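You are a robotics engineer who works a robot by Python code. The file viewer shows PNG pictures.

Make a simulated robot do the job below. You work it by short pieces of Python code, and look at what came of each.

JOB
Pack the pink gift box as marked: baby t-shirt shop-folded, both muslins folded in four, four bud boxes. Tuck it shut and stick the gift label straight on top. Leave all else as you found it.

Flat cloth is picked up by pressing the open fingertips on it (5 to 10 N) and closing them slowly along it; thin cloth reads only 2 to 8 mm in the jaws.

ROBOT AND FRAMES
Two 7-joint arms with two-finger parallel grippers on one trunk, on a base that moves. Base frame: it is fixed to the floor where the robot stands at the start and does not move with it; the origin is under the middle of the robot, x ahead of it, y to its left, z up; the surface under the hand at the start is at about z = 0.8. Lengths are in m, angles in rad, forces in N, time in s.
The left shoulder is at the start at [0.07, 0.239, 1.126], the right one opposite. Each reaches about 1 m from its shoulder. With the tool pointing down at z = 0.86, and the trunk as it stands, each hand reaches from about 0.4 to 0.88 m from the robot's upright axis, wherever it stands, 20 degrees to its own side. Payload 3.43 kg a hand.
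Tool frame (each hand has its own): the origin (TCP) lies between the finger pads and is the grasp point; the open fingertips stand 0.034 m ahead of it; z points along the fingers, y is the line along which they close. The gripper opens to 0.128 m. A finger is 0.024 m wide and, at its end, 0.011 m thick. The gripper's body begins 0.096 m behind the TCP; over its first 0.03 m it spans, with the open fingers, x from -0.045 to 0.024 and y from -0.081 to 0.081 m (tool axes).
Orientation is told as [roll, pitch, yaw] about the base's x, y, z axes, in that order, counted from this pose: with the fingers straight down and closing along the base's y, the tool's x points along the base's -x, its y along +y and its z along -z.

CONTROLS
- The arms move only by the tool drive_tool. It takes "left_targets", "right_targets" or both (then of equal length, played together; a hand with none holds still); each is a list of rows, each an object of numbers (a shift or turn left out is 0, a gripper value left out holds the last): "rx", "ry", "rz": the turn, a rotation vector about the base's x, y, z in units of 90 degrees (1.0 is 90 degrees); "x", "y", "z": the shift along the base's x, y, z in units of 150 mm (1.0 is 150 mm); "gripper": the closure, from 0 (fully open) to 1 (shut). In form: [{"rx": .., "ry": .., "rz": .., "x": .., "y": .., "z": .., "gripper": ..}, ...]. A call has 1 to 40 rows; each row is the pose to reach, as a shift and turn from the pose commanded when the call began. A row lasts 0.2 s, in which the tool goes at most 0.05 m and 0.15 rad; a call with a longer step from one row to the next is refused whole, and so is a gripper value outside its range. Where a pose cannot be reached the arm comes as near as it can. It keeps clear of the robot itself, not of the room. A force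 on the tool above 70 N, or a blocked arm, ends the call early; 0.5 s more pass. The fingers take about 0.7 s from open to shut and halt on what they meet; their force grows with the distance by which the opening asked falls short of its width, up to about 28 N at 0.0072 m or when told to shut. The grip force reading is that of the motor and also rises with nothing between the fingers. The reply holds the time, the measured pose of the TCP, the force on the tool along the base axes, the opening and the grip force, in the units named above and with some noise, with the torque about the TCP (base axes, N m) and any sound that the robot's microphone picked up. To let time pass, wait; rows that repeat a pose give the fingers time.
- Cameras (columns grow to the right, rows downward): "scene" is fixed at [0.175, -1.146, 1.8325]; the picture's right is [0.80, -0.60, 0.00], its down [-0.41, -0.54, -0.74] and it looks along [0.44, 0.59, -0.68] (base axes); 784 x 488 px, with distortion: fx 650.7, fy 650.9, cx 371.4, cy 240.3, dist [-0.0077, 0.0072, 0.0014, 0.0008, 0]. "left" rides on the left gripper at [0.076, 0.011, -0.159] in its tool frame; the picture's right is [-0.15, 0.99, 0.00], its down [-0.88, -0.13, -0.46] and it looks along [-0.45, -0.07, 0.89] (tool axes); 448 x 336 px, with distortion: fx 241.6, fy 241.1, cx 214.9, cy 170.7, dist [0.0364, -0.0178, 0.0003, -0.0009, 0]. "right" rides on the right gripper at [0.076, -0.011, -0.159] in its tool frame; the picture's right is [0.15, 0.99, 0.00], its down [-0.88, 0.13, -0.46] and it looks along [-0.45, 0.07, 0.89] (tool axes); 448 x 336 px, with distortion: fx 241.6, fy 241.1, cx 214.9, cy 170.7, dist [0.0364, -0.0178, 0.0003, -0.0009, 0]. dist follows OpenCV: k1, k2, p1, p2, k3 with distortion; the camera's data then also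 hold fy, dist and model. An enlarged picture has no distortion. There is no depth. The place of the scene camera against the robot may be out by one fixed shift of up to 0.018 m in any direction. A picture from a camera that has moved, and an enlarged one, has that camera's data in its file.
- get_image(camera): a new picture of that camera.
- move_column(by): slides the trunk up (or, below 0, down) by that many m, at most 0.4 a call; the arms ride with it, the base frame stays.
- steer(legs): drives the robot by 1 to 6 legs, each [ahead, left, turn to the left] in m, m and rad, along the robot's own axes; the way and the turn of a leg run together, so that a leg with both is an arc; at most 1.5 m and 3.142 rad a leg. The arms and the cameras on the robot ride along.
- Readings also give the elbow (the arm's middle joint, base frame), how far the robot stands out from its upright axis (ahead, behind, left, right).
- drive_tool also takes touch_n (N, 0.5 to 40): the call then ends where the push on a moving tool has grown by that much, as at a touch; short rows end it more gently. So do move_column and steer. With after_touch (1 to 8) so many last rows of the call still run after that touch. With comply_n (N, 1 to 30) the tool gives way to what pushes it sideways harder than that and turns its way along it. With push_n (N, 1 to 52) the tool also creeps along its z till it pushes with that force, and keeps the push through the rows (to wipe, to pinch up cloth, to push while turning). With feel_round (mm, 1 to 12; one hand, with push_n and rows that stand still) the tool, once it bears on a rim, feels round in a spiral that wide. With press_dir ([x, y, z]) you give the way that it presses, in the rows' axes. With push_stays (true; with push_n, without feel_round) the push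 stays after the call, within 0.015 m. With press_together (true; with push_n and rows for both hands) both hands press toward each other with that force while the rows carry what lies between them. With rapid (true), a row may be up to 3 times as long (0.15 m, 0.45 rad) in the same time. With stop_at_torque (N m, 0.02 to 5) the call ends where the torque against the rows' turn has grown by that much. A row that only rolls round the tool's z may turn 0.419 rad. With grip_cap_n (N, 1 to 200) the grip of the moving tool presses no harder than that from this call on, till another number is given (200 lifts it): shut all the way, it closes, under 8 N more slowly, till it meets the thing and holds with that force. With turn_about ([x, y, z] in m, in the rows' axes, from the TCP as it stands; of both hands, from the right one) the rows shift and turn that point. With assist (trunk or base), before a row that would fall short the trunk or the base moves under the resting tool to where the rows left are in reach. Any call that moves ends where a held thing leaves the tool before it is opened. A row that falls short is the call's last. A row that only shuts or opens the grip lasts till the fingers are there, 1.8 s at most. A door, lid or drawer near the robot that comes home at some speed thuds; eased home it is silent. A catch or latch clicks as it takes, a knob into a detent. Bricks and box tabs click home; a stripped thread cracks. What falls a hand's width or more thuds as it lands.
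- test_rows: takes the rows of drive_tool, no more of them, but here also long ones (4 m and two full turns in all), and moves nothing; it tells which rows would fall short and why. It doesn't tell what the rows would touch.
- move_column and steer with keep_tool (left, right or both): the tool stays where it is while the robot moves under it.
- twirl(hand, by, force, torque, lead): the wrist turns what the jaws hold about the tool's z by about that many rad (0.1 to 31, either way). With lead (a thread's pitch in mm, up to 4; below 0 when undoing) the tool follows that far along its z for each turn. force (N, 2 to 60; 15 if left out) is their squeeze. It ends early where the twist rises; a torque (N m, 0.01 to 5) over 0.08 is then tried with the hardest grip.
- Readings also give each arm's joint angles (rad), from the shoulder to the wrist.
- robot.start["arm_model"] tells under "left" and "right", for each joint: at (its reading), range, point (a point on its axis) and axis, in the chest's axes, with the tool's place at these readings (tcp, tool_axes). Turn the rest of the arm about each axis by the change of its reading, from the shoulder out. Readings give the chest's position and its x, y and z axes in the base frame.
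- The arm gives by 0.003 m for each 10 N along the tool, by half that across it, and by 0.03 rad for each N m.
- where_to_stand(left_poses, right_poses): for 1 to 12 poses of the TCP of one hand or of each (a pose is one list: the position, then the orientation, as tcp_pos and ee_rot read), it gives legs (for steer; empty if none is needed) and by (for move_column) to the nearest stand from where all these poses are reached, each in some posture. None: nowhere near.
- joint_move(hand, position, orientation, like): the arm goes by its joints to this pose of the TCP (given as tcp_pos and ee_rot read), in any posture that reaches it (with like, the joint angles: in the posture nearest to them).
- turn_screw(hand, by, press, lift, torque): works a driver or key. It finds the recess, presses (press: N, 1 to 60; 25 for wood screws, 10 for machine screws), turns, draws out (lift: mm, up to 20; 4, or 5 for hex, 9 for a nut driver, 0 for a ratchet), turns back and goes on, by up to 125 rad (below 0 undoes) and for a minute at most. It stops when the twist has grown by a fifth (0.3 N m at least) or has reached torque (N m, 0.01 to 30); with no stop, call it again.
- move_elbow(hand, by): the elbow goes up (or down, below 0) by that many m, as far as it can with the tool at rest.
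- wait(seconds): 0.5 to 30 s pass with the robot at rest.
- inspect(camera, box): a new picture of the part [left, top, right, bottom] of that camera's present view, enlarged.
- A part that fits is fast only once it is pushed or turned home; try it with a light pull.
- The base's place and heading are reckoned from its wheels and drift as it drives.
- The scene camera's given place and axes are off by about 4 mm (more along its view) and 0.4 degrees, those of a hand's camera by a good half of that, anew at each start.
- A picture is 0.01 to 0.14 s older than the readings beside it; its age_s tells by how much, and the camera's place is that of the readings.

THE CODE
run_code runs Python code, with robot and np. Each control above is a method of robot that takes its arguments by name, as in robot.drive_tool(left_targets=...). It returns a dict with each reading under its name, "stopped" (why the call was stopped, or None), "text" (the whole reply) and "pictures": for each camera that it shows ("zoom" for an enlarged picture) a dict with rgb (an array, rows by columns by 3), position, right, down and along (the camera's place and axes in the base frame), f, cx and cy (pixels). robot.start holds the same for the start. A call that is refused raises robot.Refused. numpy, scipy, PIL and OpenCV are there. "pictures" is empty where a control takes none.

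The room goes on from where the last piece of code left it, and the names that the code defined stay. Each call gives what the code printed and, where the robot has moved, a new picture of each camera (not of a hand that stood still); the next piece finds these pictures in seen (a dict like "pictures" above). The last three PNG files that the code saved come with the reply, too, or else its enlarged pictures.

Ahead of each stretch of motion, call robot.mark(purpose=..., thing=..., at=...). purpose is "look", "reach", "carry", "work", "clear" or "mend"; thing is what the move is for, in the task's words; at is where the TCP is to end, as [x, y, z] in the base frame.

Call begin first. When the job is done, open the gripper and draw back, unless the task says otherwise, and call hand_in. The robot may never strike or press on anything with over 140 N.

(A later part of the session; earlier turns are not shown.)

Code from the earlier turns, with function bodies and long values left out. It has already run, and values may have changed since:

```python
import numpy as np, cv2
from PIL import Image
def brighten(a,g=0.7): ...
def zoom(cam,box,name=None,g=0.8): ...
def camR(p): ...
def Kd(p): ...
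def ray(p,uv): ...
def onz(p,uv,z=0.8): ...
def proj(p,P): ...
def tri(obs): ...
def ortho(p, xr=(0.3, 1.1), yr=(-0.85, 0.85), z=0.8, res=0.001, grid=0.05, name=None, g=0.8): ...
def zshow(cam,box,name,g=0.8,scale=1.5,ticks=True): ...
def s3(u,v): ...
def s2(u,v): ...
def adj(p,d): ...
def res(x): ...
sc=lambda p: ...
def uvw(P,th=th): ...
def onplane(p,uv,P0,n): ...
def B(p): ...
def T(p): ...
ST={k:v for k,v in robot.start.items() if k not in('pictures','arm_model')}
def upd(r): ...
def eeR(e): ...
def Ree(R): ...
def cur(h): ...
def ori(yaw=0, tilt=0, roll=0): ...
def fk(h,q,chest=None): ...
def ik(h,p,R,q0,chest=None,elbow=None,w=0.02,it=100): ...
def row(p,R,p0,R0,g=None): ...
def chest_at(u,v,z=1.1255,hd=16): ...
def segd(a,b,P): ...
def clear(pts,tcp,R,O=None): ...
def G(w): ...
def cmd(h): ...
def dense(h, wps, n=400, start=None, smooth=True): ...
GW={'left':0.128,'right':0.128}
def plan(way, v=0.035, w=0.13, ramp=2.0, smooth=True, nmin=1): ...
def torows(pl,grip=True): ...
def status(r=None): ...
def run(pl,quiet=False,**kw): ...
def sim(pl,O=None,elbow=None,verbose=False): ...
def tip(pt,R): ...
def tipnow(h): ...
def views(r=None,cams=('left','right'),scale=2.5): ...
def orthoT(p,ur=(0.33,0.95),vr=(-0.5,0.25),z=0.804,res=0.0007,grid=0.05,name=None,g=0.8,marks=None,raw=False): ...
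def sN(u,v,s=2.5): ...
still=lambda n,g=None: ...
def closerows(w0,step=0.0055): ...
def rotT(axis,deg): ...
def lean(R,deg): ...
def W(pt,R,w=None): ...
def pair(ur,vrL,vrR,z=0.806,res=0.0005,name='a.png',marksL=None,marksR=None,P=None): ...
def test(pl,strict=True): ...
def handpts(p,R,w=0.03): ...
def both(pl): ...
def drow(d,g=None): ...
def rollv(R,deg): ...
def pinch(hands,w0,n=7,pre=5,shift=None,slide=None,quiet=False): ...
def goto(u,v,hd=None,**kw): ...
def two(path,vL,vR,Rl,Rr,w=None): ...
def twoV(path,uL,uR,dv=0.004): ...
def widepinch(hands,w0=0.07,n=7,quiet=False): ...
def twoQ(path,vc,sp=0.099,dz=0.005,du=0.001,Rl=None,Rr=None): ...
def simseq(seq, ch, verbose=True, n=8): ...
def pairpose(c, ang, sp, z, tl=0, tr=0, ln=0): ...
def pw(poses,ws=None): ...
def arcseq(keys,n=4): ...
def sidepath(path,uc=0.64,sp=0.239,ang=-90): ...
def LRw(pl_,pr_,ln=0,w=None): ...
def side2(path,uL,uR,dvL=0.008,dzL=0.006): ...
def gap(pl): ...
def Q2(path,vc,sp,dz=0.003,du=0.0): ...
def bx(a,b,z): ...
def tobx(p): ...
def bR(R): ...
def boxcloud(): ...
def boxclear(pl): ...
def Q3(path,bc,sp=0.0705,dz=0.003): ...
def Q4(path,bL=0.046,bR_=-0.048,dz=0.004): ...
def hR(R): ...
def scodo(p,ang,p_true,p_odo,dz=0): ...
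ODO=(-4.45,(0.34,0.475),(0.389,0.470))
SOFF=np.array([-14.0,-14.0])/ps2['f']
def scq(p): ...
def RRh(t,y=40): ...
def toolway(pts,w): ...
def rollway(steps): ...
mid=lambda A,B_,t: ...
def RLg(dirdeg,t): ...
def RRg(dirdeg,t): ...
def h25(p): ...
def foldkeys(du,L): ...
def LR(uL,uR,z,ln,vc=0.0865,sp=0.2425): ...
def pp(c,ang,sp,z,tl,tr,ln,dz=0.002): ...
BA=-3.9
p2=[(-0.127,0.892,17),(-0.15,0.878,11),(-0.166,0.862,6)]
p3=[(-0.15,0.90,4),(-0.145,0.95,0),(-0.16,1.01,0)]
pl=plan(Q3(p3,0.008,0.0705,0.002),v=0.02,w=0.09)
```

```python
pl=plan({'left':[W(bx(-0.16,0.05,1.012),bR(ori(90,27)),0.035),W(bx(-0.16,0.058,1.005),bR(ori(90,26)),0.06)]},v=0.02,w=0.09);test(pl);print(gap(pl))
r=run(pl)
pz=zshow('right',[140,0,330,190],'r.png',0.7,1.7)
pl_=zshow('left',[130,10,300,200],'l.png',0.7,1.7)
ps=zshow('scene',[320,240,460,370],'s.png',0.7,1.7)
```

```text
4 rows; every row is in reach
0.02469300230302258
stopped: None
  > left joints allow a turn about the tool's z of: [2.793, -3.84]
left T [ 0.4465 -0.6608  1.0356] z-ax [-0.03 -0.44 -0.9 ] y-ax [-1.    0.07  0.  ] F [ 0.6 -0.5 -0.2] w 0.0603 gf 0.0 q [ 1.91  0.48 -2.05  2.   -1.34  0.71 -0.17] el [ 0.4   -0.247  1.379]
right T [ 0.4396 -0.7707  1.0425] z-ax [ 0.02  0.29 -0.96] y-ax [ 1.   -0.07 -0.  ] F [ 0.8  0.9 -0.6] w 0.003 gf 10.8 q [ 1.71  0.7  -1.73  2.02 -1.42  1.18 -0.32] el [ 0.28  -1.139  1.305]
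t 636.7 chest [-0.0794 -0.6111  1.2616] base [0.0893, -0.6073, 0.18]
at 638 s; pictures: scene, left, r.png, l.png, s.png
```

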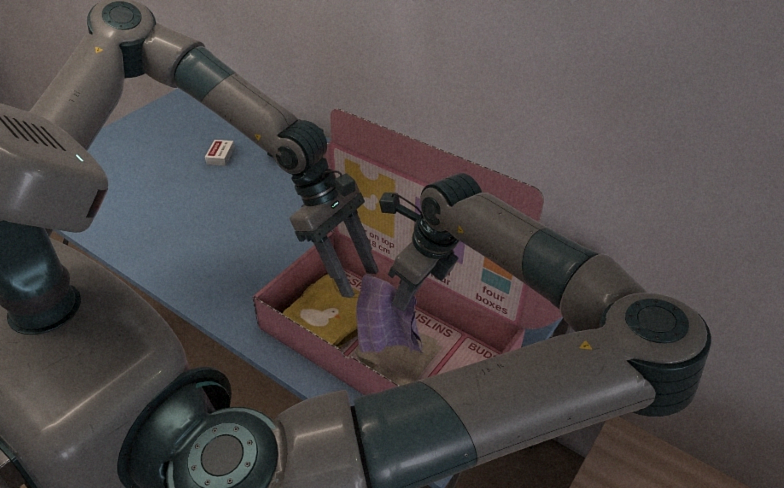

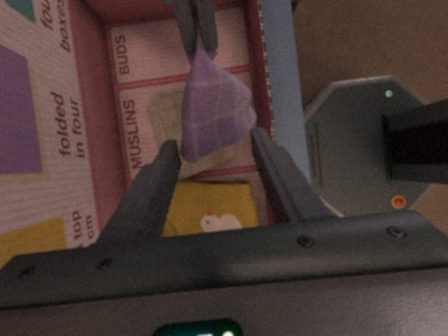

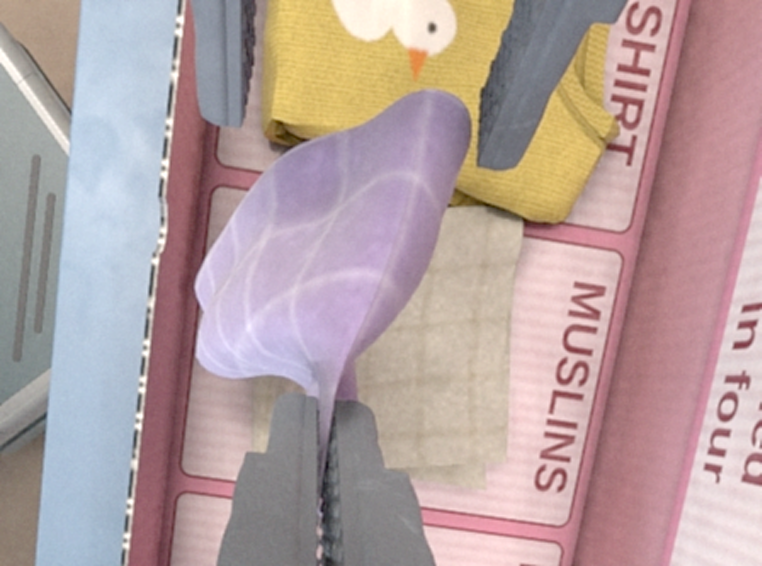

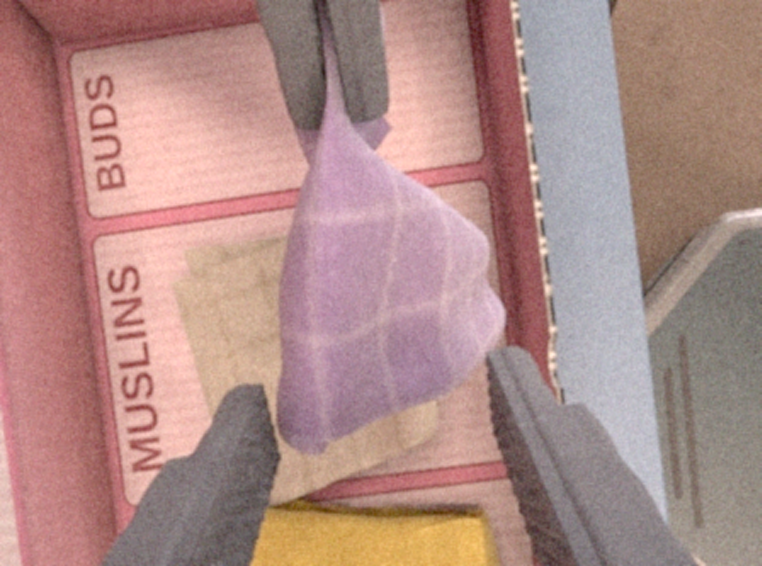

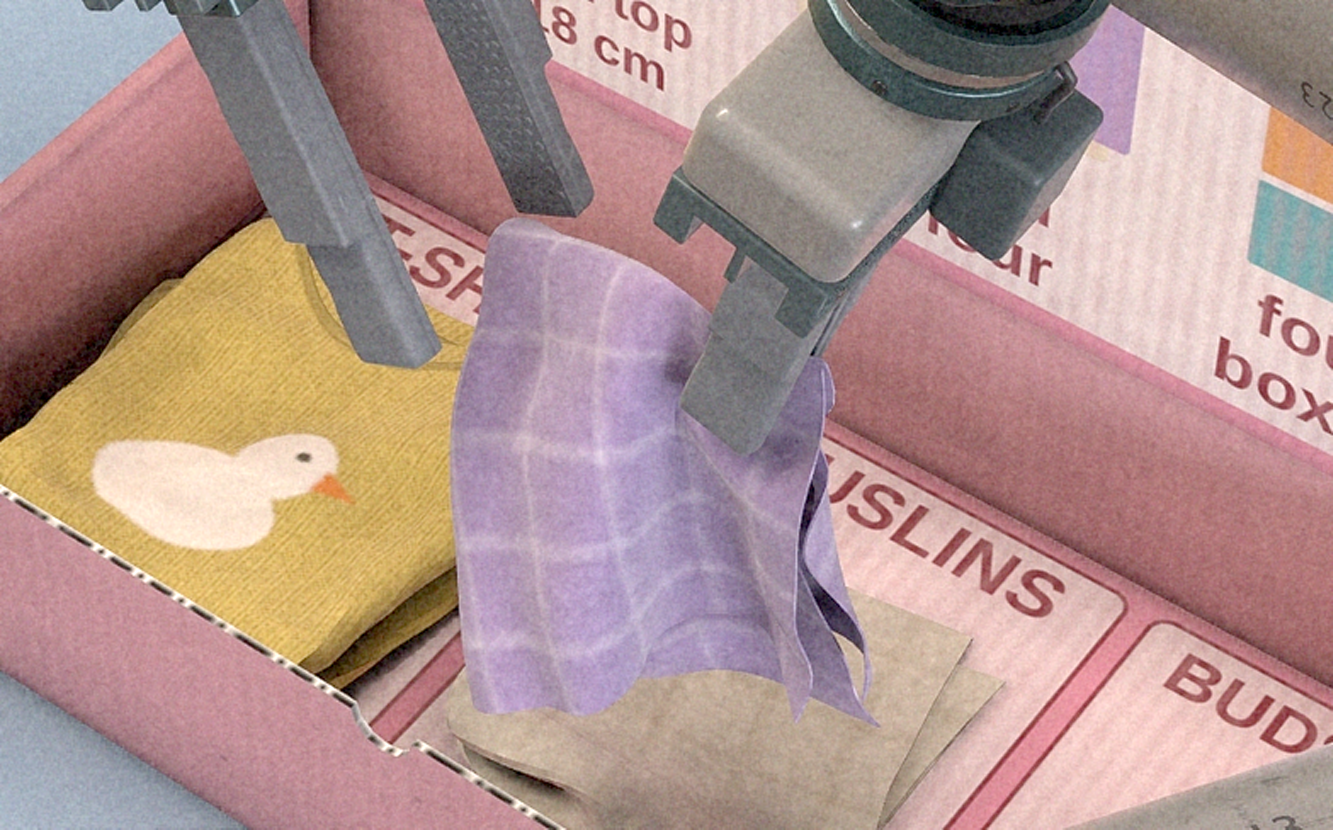

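```python
# tie the scene camera to the present odometry with the field corners
print(ODO,SOFF)
X,e=tri([(pl_,(315,450)),(pz,(432,92))]);print('ridge end',tobx(T(X)),e)
for nm,l_,r_ in [('x1',(321,340),(418,182)),('x2',(318,216),(387,280)),('n1',(386,322),(345,195)),('n2',(443,295),(270,215))]:
    X,e=tri([(pl_,l_),(pz,r_)]);print(nm,tobx(T(X)),e)
print(tobx(tipnow('left')),tobx(tipnow('right')))
```

```text
(-4.45, (0.34, 0.475), (0.389, 0.47)) [-0.0047 -0.0047]
ridge end [-0.1422  0.0661  1.0086] [array([ 5. , -0.9]), array([5.4, 0.3])]
x1 [-0.1472  0.0387  1.0252] [array([-5.2,  0.5]), array([-5.3, -0.8])]
x2 [-0.1526  0.0122  1.0398] [array([-4.2,  0.5]), array([-4.2, -0.7])]
n1 [-0.1645  0.0349  1.0171] [array([-4.5,  0.5]), array([-4.5, -0.8])]
n2 [-0.1822  0.0285  1.0103] [array([ 0.4, -0. ]), array([0.5, 0.1])]
[-0.1603  0.057   1.0051] [-0.1597 -0.0283  1.01  ]
at 638 s; pictures: none, as the robot has not moved
```

```python
pt=T(onz(sc(ps),(1131,598),0.804));print(pt)
ODO=(BA,tuple(pt[:2]),tuple(bx(0,-0.078,0)[:2]));SOFF=np.array([0.,0.])
q=scq(ps)
im=ps['rgb'].copy()
for h in ['left','right']:
    p,R=cur(h);w=ST[h+'_grip_width']
    for s in (-1,1):
        for x in (-0.012,0.012):
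            for t in (0,0.009):
                uv=proj(q,p+R@np.array([x,s*(w/2+t),0.034]));cv2.circle(im,tuple(int(k) for k in uv),3,(255,0,0),-1)
for P_ in [(-0.1422,0.0661,1.0086),(-0.1472,0.0387,1.0252),(-0.1645,0.0349,1.0171),(-0.1822,0.0285,1.0103),(0,0.078,0.804),(0,-0.078,0.804)]:
    uv=proj(q,B(bx(*P_)));cv2.circle(im,tuple(int(k) for k in uv),4,(0,255,0),-1)
Image.fromarray(im).save('s.png')
```

```text
[ 0.6526 -0.7759  0.804 ]
at 638 s; pictures: s.png
```

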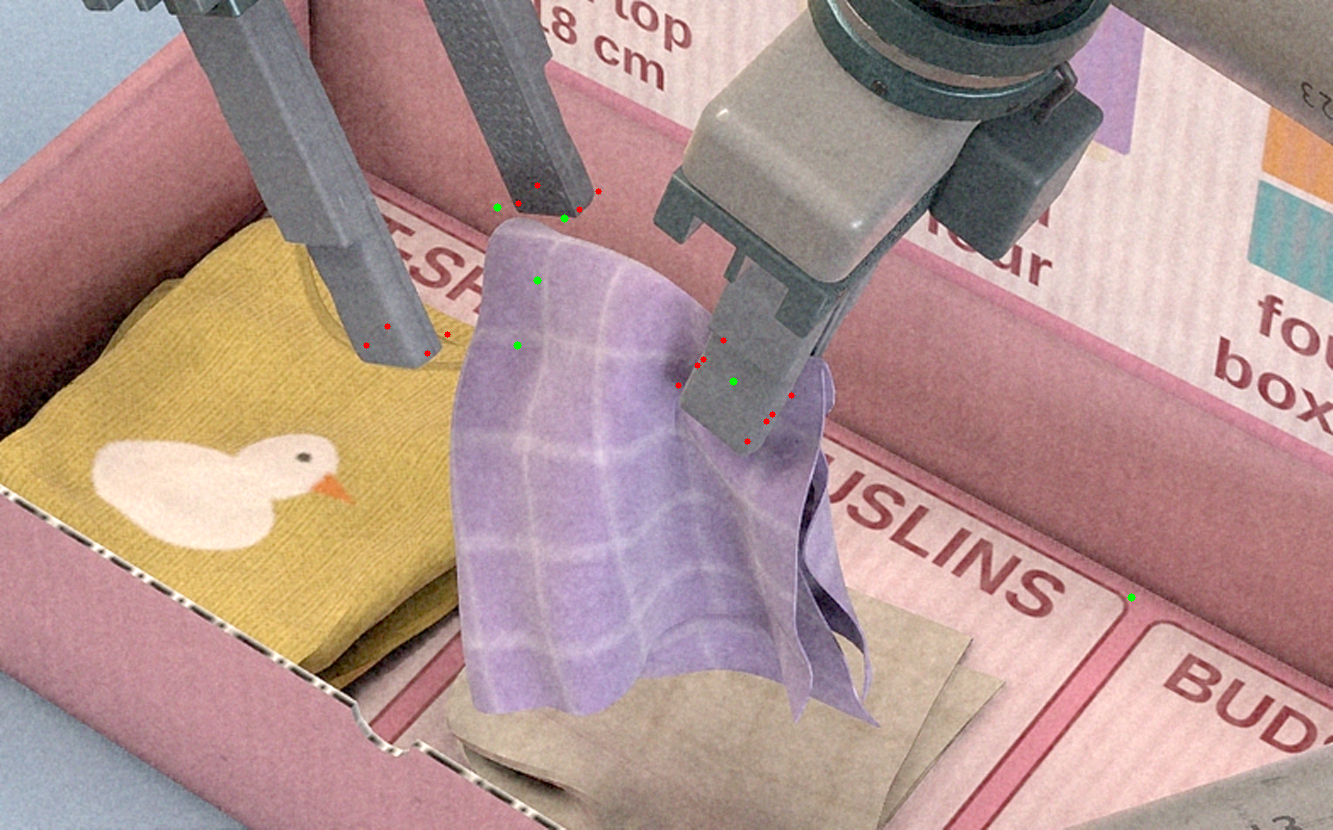

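```python
SOFF=np.array([-4,11.])/q['f'];q=scq(ps)
for nm,obs in [('end',[(q,(512,222)),(pl_,(315,450)),(pz,(432,92))]),('x1',[(q,(552,240)),(pl_,(321,340)),(pz,(418,182))]),('x2',[(q,(624,263)),(pl_,(318,216)),(pz,(387,280))]),
  ('e1',[(q,(466,337)),(pl_,(396,412))]),('e2',[(q,(452,437)),(pl_,(456,386))]),('c1',[(q,(545,342)),(pl_,(386,322))]),('c2',[(q,(528,440)),(pl_,(443,295))]),('corner',[(q,(475,710)),(pz,(197,292))])]:
    X,e=tri(obs);print(nm,tobx(T(X)),e)
```

```text
end [-0.1412  0.0647  1.0078] [array([-12.2,  -1.2]), array([ 1.1, -5.2]), array([7.8, 7.7])]
x1 [-0.1475  0.0394  1.0217] [array([ 6. , -2.4]), array([-1.9,  5.1]), array([-8.2, -0.1])]
x2 [-0.1526  0.0119  1.0344] [array([ 3.7, -4.1]), array([-0.7,  6.5]), array([-7.4,  3.7])]
e1 [-0.1648  0.0576  0.9848] [array([ 3.6, -0.5]), array([2.4, 2. ])]
e2 [-0.1846  0.0493  0.9657] [array([-1.1,  0.1]), array([-0.8, -0.6])]
c1 [-0.1649  0.0312  0.9994] [array([-1.2,  0.3]), array([-1.1, -0.7])]
c2 [-0.1837  0.0223  0.9819] [array([ 0.7, -0.1]), array([0.4, 0.4])]
corner [-0.2154  0.0167  0.8987] [array([3.5, 0.7]), array([-0.9, -2.3])]
at 638 s; pictures: none, as the robot has not moved
```

```python
Rg=bR(ori(90,50))
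pl=plan({'left':[W(bx(-0.157,0.062,1.003),bR(ori(90,40)),0.078),W(bx(-0.156,0.037,0.979),Rg,0.078)]},v=0.016,w=0.11);test(pl);print(gap(pl));boxclear(pl);both(pl)
r=run(pl)
pz=zshow('right',[140,0,330,190],'r.png',0.7,1.7)
pl_=zshow('left',[130,10,300,200],'l.png',0.7,1.7)
ps=zshow('scene',[320,240,460,370],'s.png',0.7,1.7)
```

```text
7 rows; every row is in reach
0.03804321725777496
left min clearance 0.079 at row 6 0.079
left err 0.0001 {'upper': 0.274, 'fore': 0.111, 'hand': 0.114} q [ 1.61  0.66 -1.94  1.99 -1.3   0.41 -0.48] el [ 0.39   -0.1787  1.2642]
hand-hand 0.038 arm-hand 0.124
stopped: None
  > left joints allow a turn about the tool's z of: [2.618, -5.585]
left T [ 0.4503 -0.6709  1.0007] z-ax [-0.06 -0.76 -0.64] y-ax [-1.    0.07 -0.  ] F [ 1.5  0.5 -1.3] w 0.0782 gf 0.1 q [ 1.61  0.65 -1.95  2.   -1.31  0.4  -0.47] el [ 0.389 -0.179  1.268]
right T [ 0.4395 -0.7706  1.0423] z-ax [ 0.02  0.29 -0.96] y-ax [ 1.   -0.07 -0.  ] F [ 0.8  0.1 -0.5] w 0.003 gf 10.4 q [ 1.71  0.7  -1.74  2.02 -1.42  1.17 -0.32] el [ 0.28  -1.139  1.308]
t 639.9 chest [-0.0795 -0.6107  1.2641] base [0.0893, -0.6074, 0.18]
at 640 s; pictures: scene, left, r.png, l.png, s.png
```

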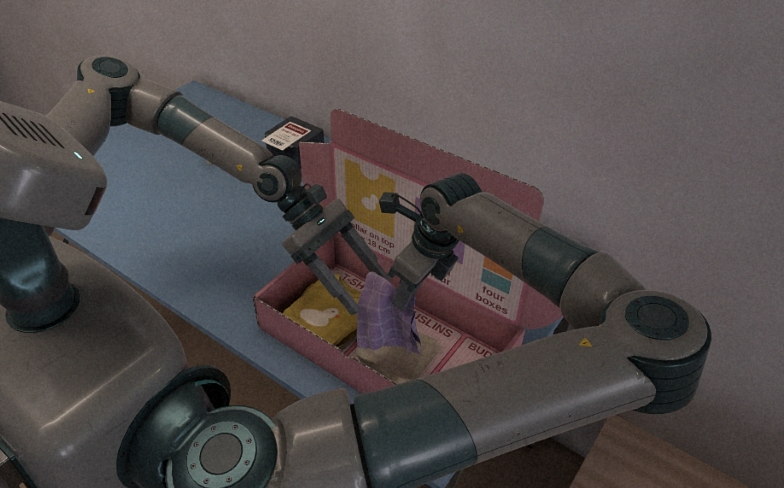

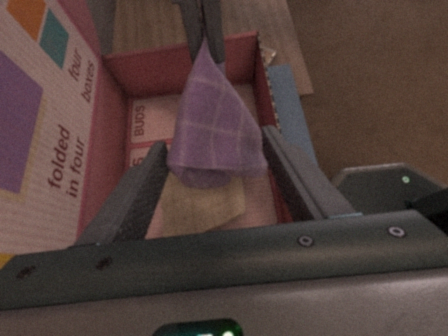

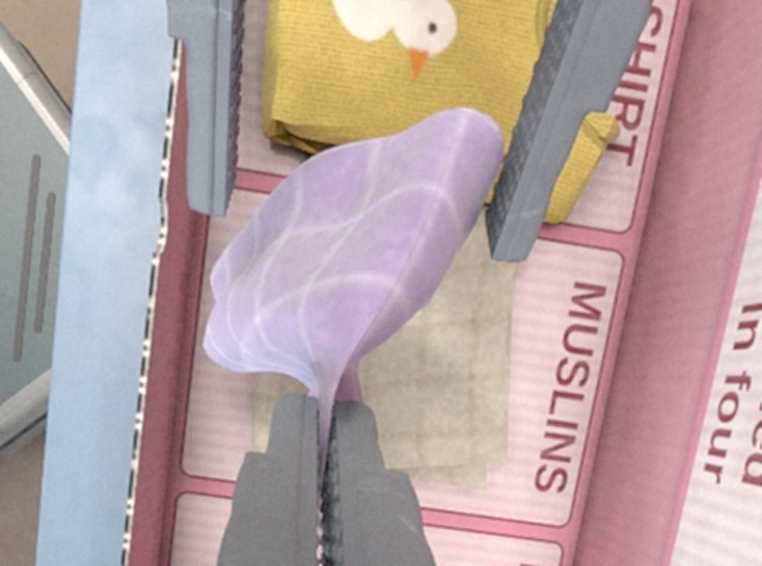

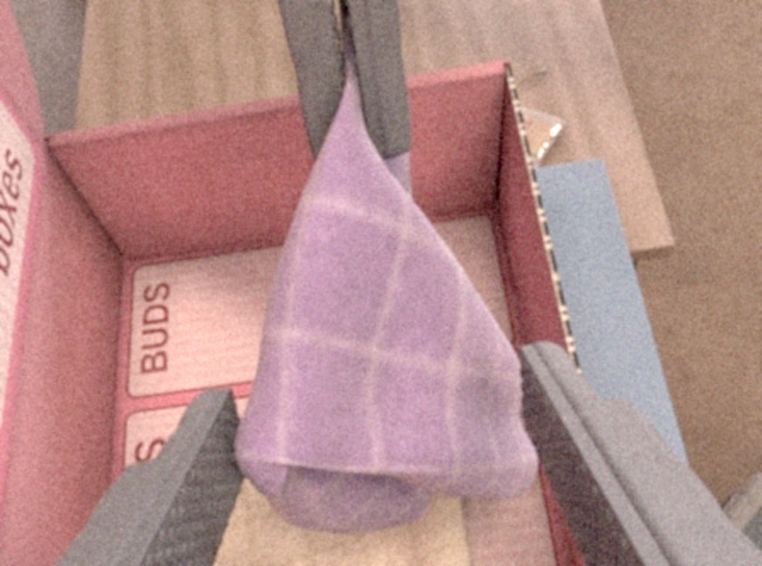

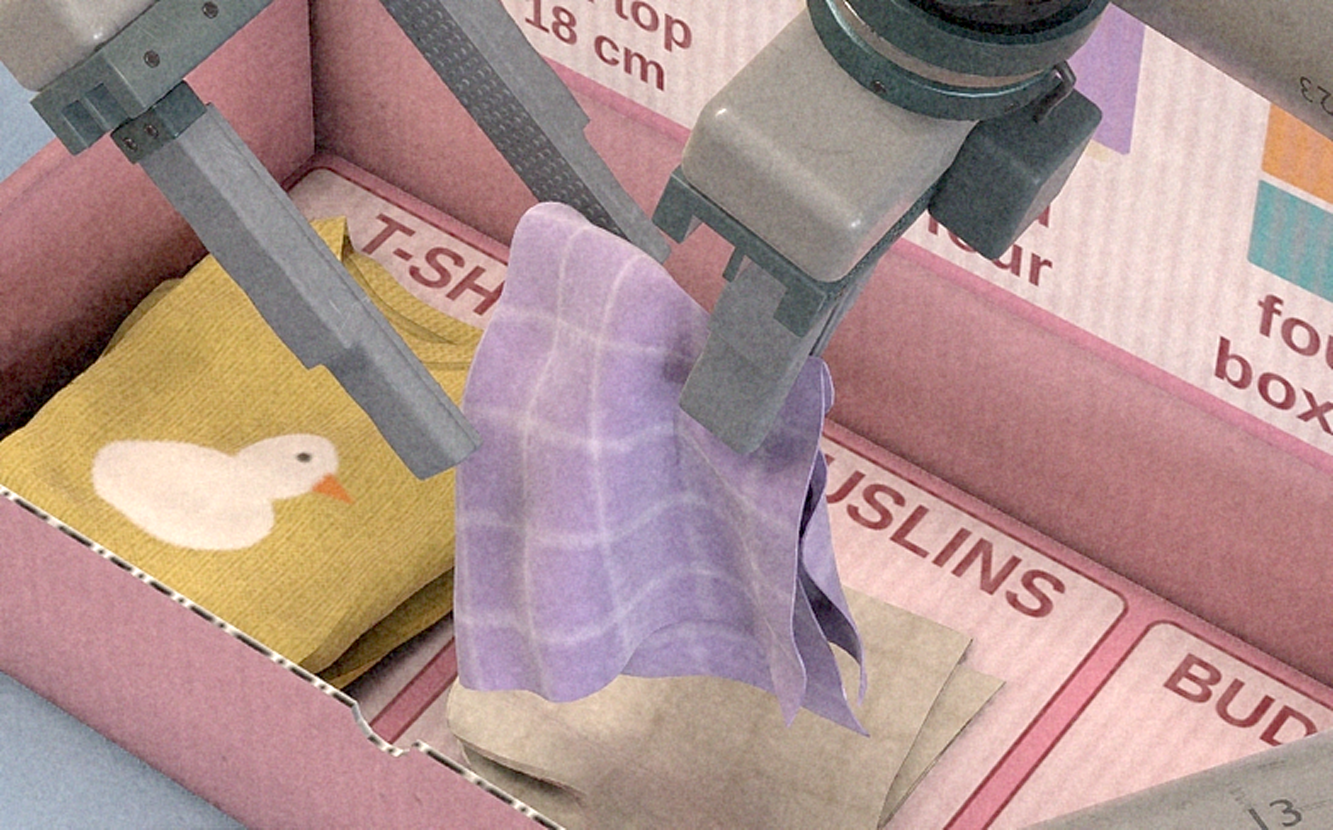

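```python
q=scq(ps);Z={}
for nm,obs in [('end',[(q,(545,207)),(pl_,(283,466)),(pz,(465,108))]),('x1',[(q,(585,228)),(pl_,(290,337)),(pz,(437,187))]),('x2',[(q,(630,258)),(pl_,(310,200)),(pz,(400,290))]),
  ('e1',[(q,(497,308)),(pl_,(380,476)),(pz,(383,137))]),('e2',[(q,(465,415)),(pl_,(455,482)),(pz,(303,160))]),('c1',[(q,(562,322)),(pl_,(375,352)),(pz,(368,215))]),('c2',[(q,(535,425)),(pl_,(452,372)),(pz,(298,247))])]:
    X,e=tri(obs);Z[nm]=tobx(T(X));print(nm,Z[nm],e)
A=np.array([Z[k] for k in ['end','x1','e1','e2','c1','c2']]);u_,s_,vt=np.linalg.svd(A-A.mean(0));print(vt,s_)
```

```text
end [-0.132   0.0614  1.0075] [array([-16.3,   1.3]), array([-4.1, -5.3]), array([ 6.1, 11.5])]
x1 [-0.1398  0.0375  1.0217] [array([-4.9, -3.4]), array([2.5, 1.4]), array([1.7, 8.2])]
x2 [-0.149   0.0113  1.0345] [array([ 7.3, -6. ]), array([3.9, 5.6]), array([-5.9, -0.7])]
e1 [-0.1532  0.0591  0.9859] [array([-6.4, -0.3]), array([-3.7, -1.4]), array([-0.3,  4.3])]
e2 [-0.1749  0.0547  0.9634] [array([-7.9, -1.6]), array([ 1.5, -1.4]), array([4.1, 6.7])]
c1 [-0.1566  0.0324  1.0017] [array([-3.4, -4.5]), array([-2.8,  3.3]), array([-4.6,  7.2])]
c2 [-0.1758  0.0267  0.9782] [array([-1.6, -0.2]), array([-6.3,  0.5]), array([-5. ,  0.1])]
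[[-0.6398 -0.0658 -0.7657]
 [-0.2884 -0.9029  0.3186]
 [ 0.7124 -0.4247 -0.5587]] [0.0601 0.0367 0.0032]
at 640 s; pictures: none, as the robot has not moved
```

```python
Rg=bR(lean(ori(90,41),-14))
print(T(Rg[:,2]),T(Rg[:,1]))
pl=plan({'left':[W(bx(-0.158,0.042,0.981),Rg,0.062),W(bx(-0.158,0.042,0.981),Rg,0.035),W(bx(-0.158,0.042,0.981),Rg,0.014)]},v=0.016,w=0.09,nmin=9);test(pl);print(gap(pl));boxclear(pl)
r=run(pl,quiet=True)
pz=zshow('right',[140,0,330,190],'r.png',0.7,1.7)
pl_=zshow('left',[130,10,300,200],'l.png',0.7,1.7)
ps=zshow('scene',[320,240,460,370],'s.png',0.7,1.7);status(r)
```

```text
[-0.2268 -0.6421 -0.7323] [-0.968   0.066   0.2419]
9 rows; every row is in reach
0.053825547683529144
left min clearance 0.053 at row 6 0.053
stopped: None
  > left joints allow a turn about the tool's z of: [2.618, -4.538]
left T [ 0.4543 -0.6704  1.0061] z-ax [-0.23 -0.64 -0.73] y-ax [-0.97  0.07  0.24] F [ 1.6 -0.2 -1. ] w 0.0138 gf 3.5 q [ 1.62  0.58 -1.87  1.84 -1.03  0.72 -0.52] el [ 0.403 -0.209  1.273]
right T [ 0.4395 -0.7706  1.0425] z-ax [ 0.02  0.29 -0.96] y-ax [ 1.   -0.07 -0.  ] F [ 0.7 -0.1 -0.4] w 0.003 gf 11.0 q [ 1.71  0.7  -1.74  2.02 -1.42  1.17 -0.32] el [ 0.28  -1.139  1.308]
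t 642.9 chest [-0.0794 -0.6109  1.2641] base [0.0893, -0.6074, 0.18]
at 644 s; pictures: scene, left, r.png, l.png, s.png
```

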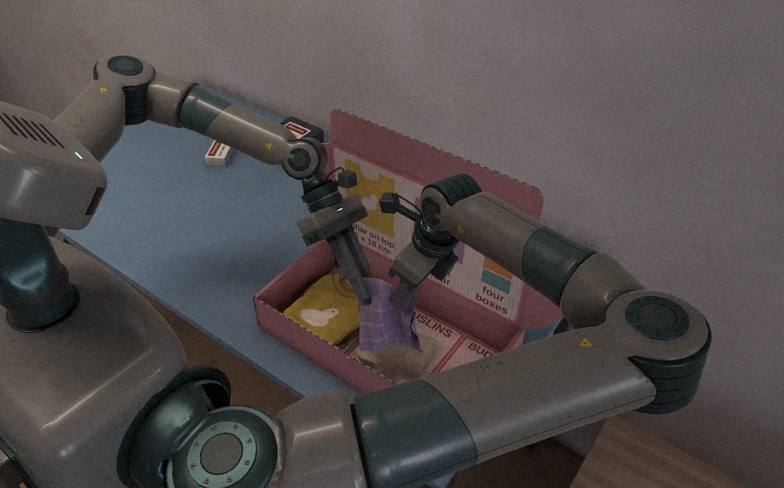

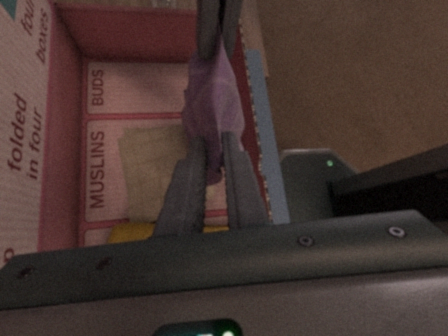

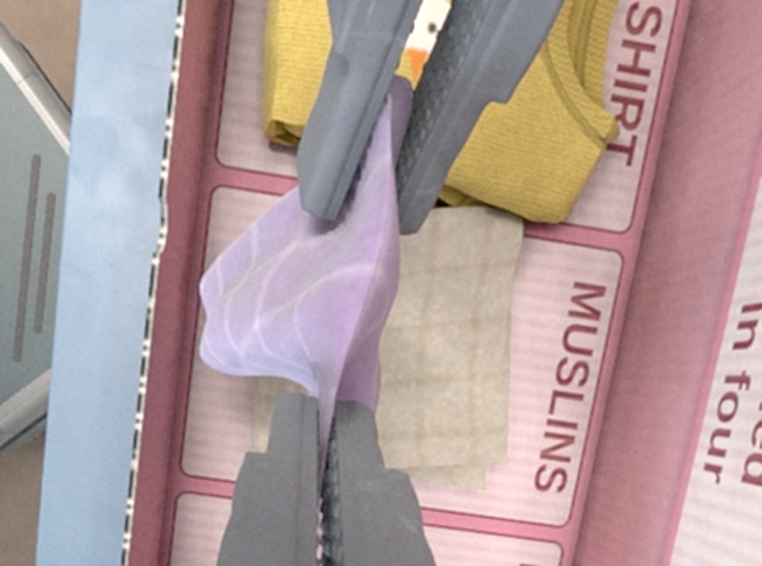

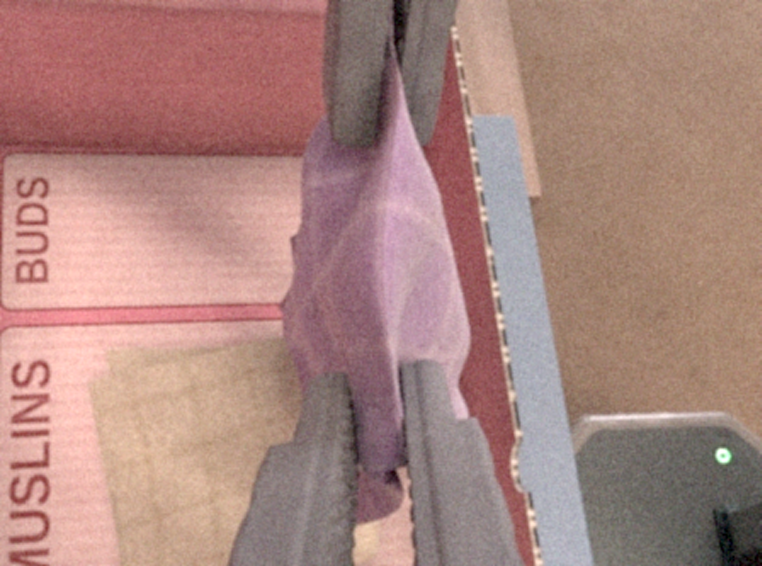

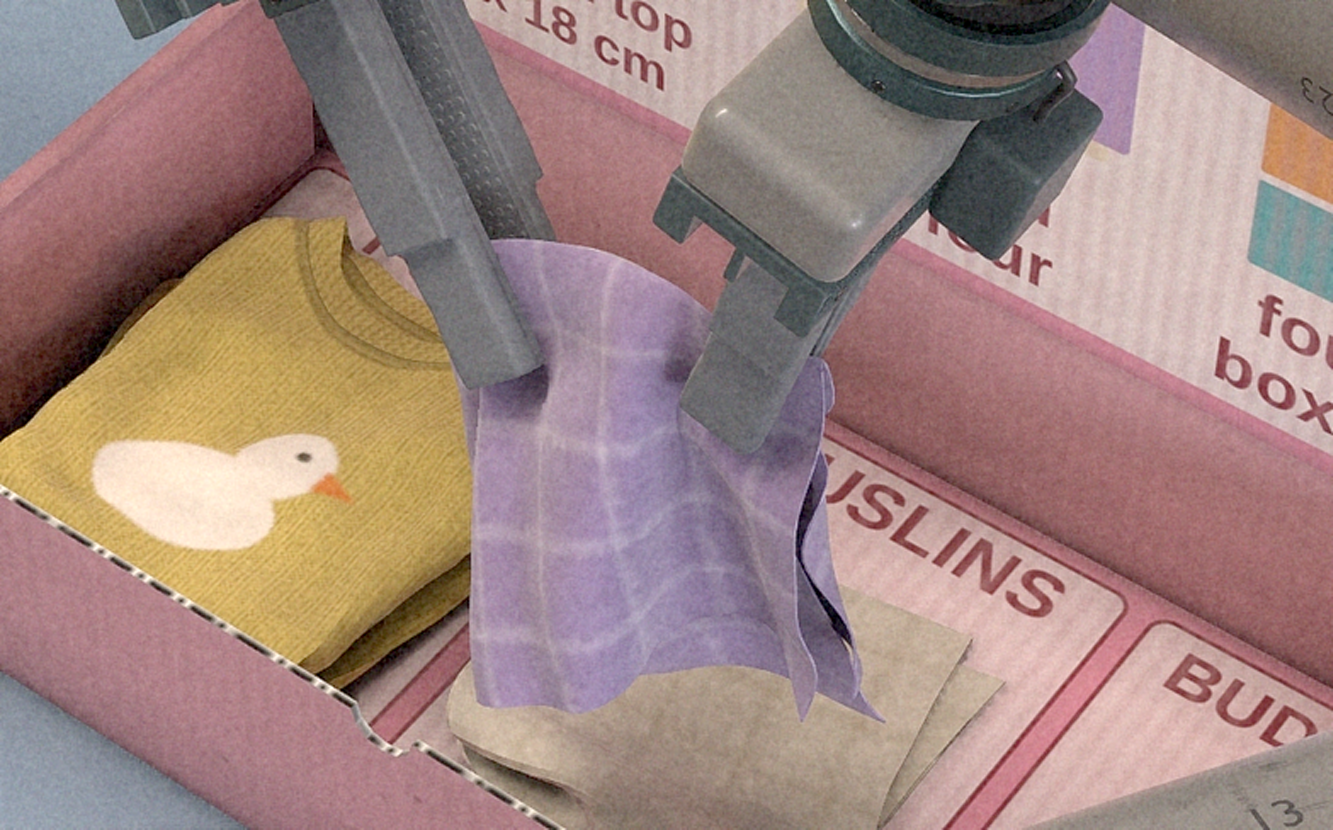

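```python
r=upd(robot.drive_tool(left_targets=[{'gripper':1.0}]));GW['left']=0;print(ST['left_grip_width'],ST['left_grip_force'])
pl=plan({'left':[W(bx(-0.159,0.049,0.993),bR(lean(ori(90,34),-6)),0),W(bx(-0.16,0.0535,1.005),bR(ori(90,27)),0)]},v=0.012,w=0.09);test(pl);print(gap(pl))
r=run(pl)
pz=zshow('right',[140,0,330,190],'r.png',0.7,1.7)
pl_=zshow('left',[130,10,300,200],'l.png',0.7,1.7)
ps=zshow('scene',[320,240,460,370],'s.png',0.7,1.7)
```

```text
0.0108 26.6
6 rows; every row is in reach
0.030055322441956002
stopped: None
  > left joints allow a turn about the tool's z of: [2.793, -3.84]
left T [ 0.4467 -0.6652  1.035 ] z-ax [-0.03 -0.45 -0.89] y-ax [-1.    0.07  0.  ] F [ 0.6 -0.5 -0.9] w 0.0106 gf 26.4 q [ 1.91  0.47 -2.06  2.   -1.34  0.69 -0.17] el [ 0.403 -0.251  1.38 ]
right T [ 0.4397 -0.7708  1.0425] z-ax [ 0.02  0.29 -0.96] y-ax [ 1.   -0.07 -0.  ] F [ 0.8  0.4 -0.2] w 0.003 gf 10.7 q [ 1.71  0.7  -1.74  2.02 -1.42  1.17 -0.32] el [ 0.28  -1.139  1.308]
t 646.4 chest [-0.0794 -0.6112  1.264 ] base [0.0893, -0.6074, 0.18]
at 647 s; pictures: scene, left, r.png, l.png, s.png
```

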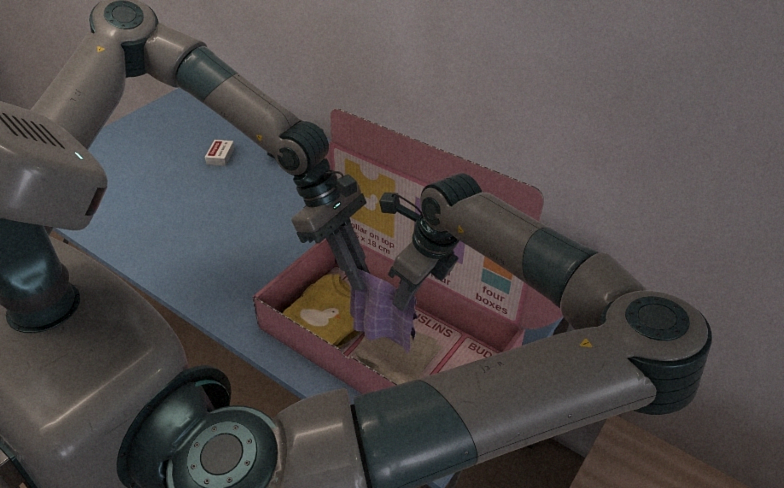

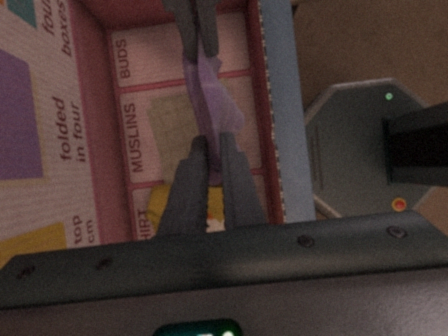

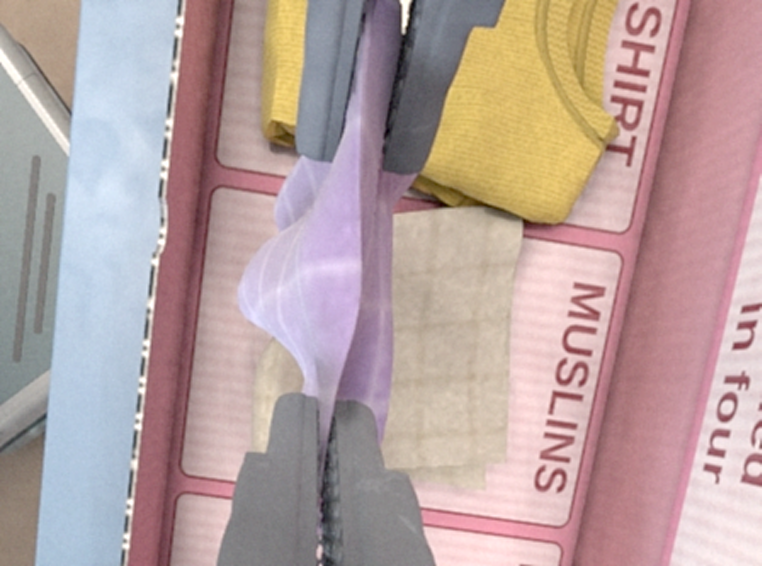

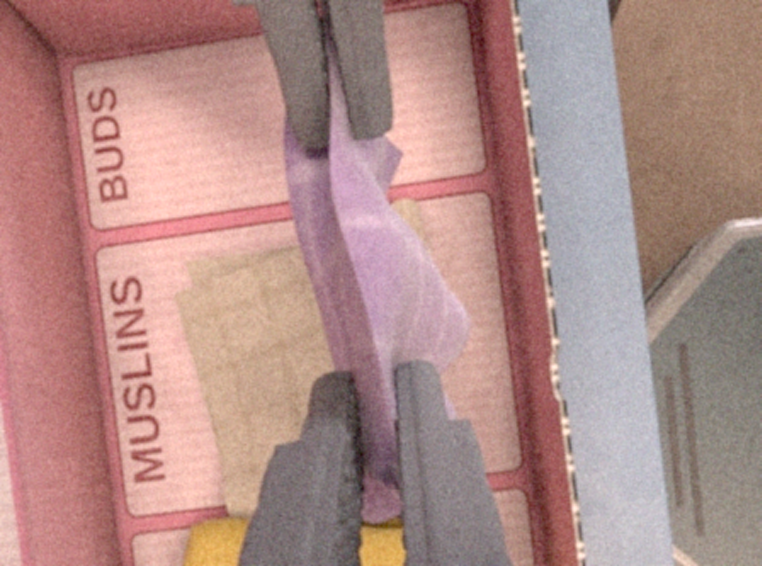

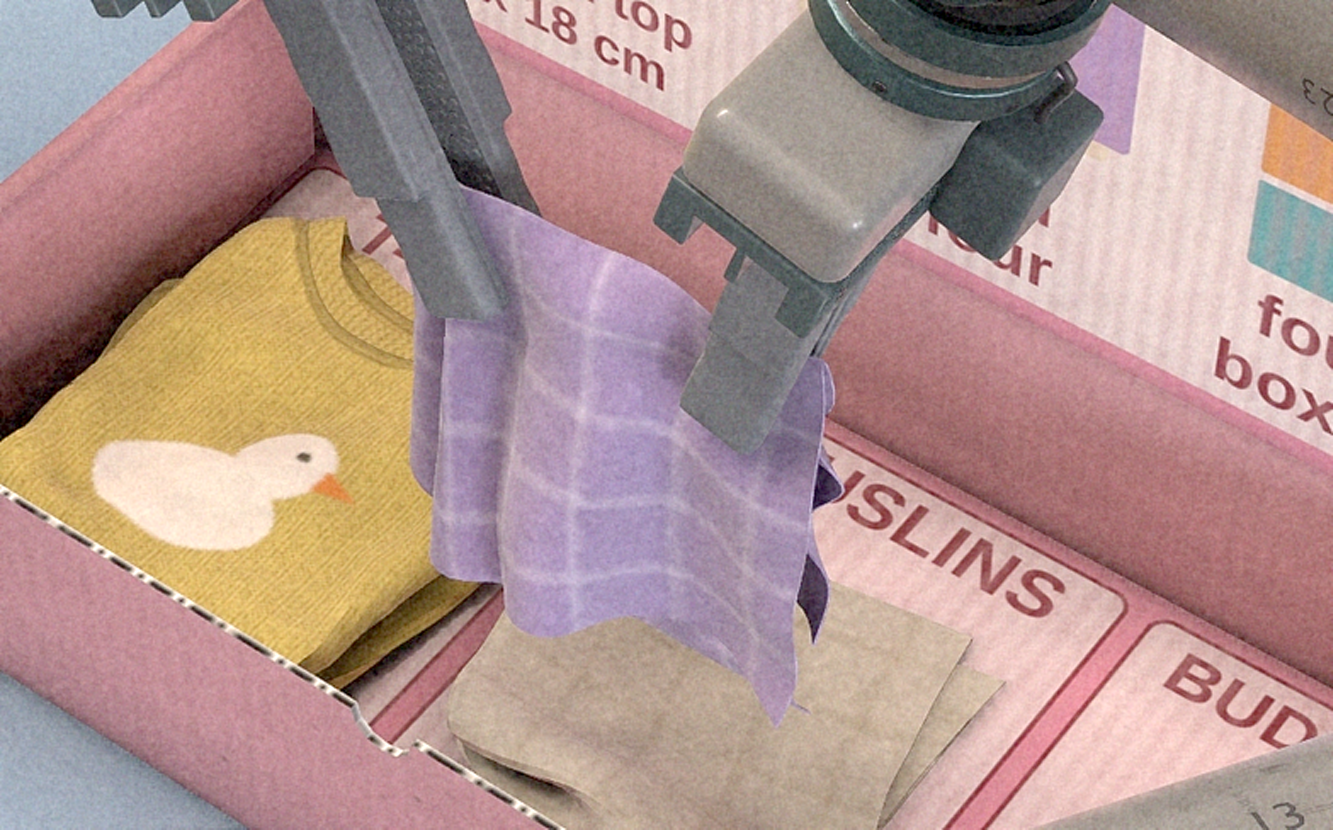

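```python
q=scq(ps)
def ona(q,px,a0):
    o=tobx(T(np.array(q['position'])));o2=tobx(T(np.array(q['position'])+ray(q,px)[0]));d=o2-o;return o+d*(a0-o[0])/d[0]
X,e=tri([(q,(438,568)),(pz,(277,215))]);print('near fold corner',tobx(T(X)),e)
X,e=tri([(q,(530,636)),(pz,(240,290)),(pl_,(468,325))]);print('flute',tobx(T(X)),e)
X,e=tri([(q,(778,724)),(pl_,(402,152))]);print('near open corner',tobx(T(X)),e)
for px in [(445,325),(418,478),(413,320),(815,641),(828,362),(465,187),(620,253),(700,303)]:
    print(px,[ona(q,px,a0).round(3) for a0 in (-0.165,-0.155)])
ps2=zshow('scene',[385,285,440,360],'s.png',0.7,1.7)
```

```text
near fold corner [-0.186   0.0517  0.9075] [array([7., 2.]), array([-1.7, -5.4])]
flute [-0.1952  0.0157  0.9139] [array([-6.1, -2.1]), array([0.8, 6. ]), array([-0.2,  1.4])]
near open corner [-0.1776 -0.0597  0.9125] [array([-1.7,  0.6]), array([-1.2, -0.8])]
(445, 325) [array([-0.165,  0.066,  0.984]), array([-0.155,  0.074,  0.97 ])]
(418, 478) [array([-0.165,  0.078,  0.911]), array([-0.155,  0.087,  0.896])]
(413, 320) [array([-0.165,  0.078,  0.979]), array([-0.155,  0.086,  0.965])]
(815, 641) [array([-0.165, -0.063,  0.939]), array([-0.155, -0.057,  0.925])]
(828, 362) [array([-0.165, -0.061,  1.052]), array([-0.155, -0.055,  1.039])]
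(465, 187) [array([-0.165,  0.058,  1.044]), array([-0.155,  0.066,  1.031])]
(620, 253) [array([-0.165,  0.006,  1.051]), array([-0.155,  0.013,  1.038])]
(700, 303) [array([-0.165, -0.021,  1.048]), array([-0.155, -0.014,  1.035])]
at 647 s; pictures: s.png
```

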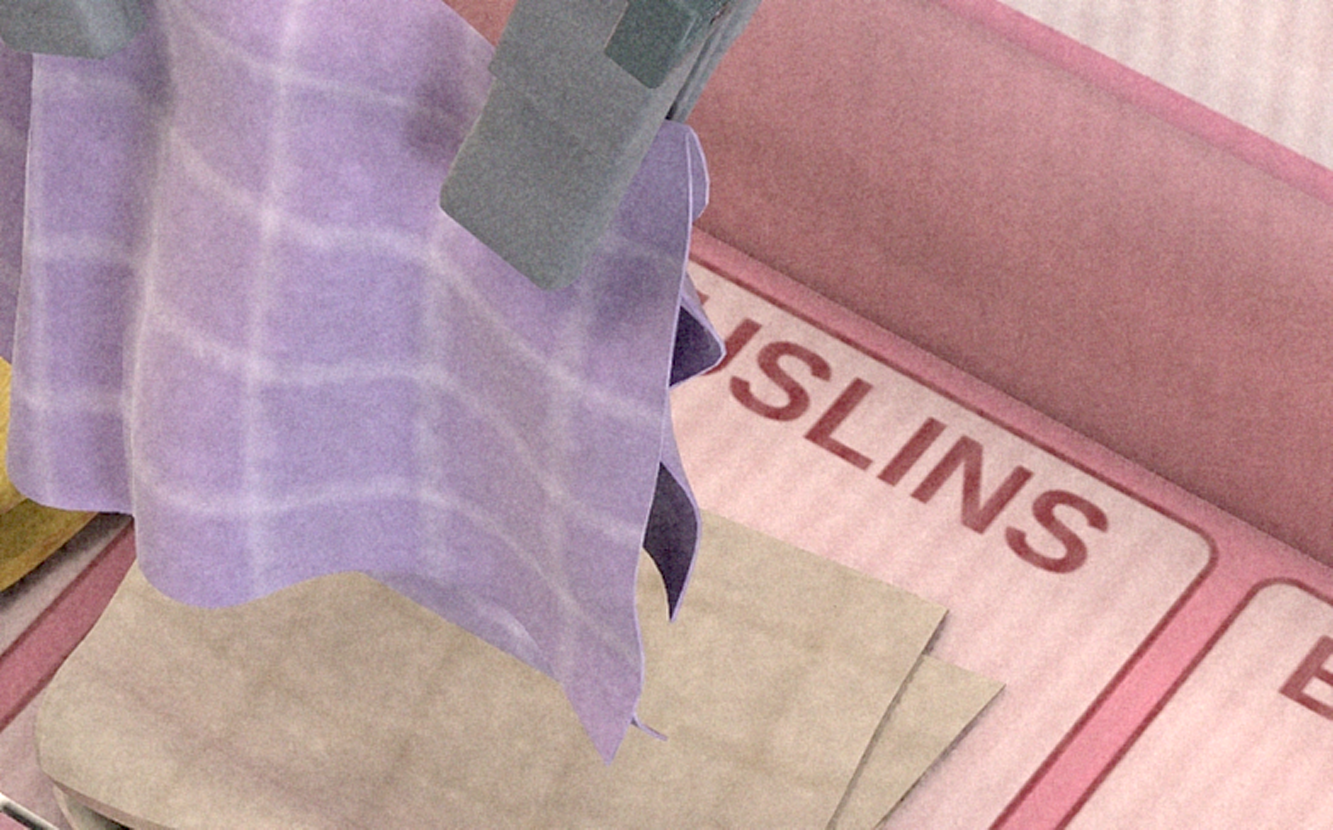

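```python
RQl=ori(90,24.5);RQr=ori(-90,17)
p1=[(-0.10,0.995,14),(-0.048,0.95,26),(-0.034,0.911,27),(-0.046,0.899,24),(-0.076,0.895,18),(-0.106,0.885,13)]
p2=[(-0.13,0.868,9),(-0.148,0.85,6),(-0.156,0.838,5)]
pl=plan(Q4(p1+p2,0.056,-0.0285,-0.004),v=0.014,w=0.09);test(pl);boxclear(pl);print(gap(pl));assert gap(pl)>0.02
pl=plan(Q4(p1,0.056,-0.0285,-0.004),v=0.014,w=0.09)
robot.mark(purpose='carry',thing='purple muslin',at=list(map(float,B(bx(-0.156,0.07,0.865)))))
r=run(pl)
pz=zshow('right',[130,0,330,200],'r.png',0.7,1.7)
pl_=zshow('left',[120,10,310,210],'l.png',0.7,1.7)
ps=zshow('scene',[340,290,460,390],'s.png',0.7,1.7)
```

```text
24 rows; every row is in reach
left min clearance 0.018 at row 12 0.031
right min clearance 0.023 at row 12 0.046
0.024637772441189087
stopped: None
  > left joints allow a turn about the tool's z of: [3.665, -3.142]
  > right joints allow a turn about the tool's z of: [3.491, -2.967]
left T [ 0.4931 -0.6674  0.911 ] z-ax [ 0.18 -0.43 -0.89] y-ax [-0.97  0.06 -0.23] F [ 0.7 -0.5 -1.3] w 0.0083 gf 20.4 q [ 1.73  0.38 -2.2   1.93 -2.01  0.58  0.21] el [ 0.426 -0.285  1.311]
right T [ 0.4856 -0.7749  0.9164] z-ax [ 0.24  0.28 -0.93] y-ax [ 0.97 -0.06  0.23] F [ 0.6  0.  -0.2] w 0.003 gf 11.5 q [ 1.5   0.68 -1.84  1.98 -1.91  0.96 -0.24] el [ 0.286 -1.134  1.232]
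t 651.1 chest [-0.0793 -0.6112  1.2651] base [0.0893, -0.6074, 0.18]
at 651 s; pictures: scene, right, left, r.png, l.png, s.png
```

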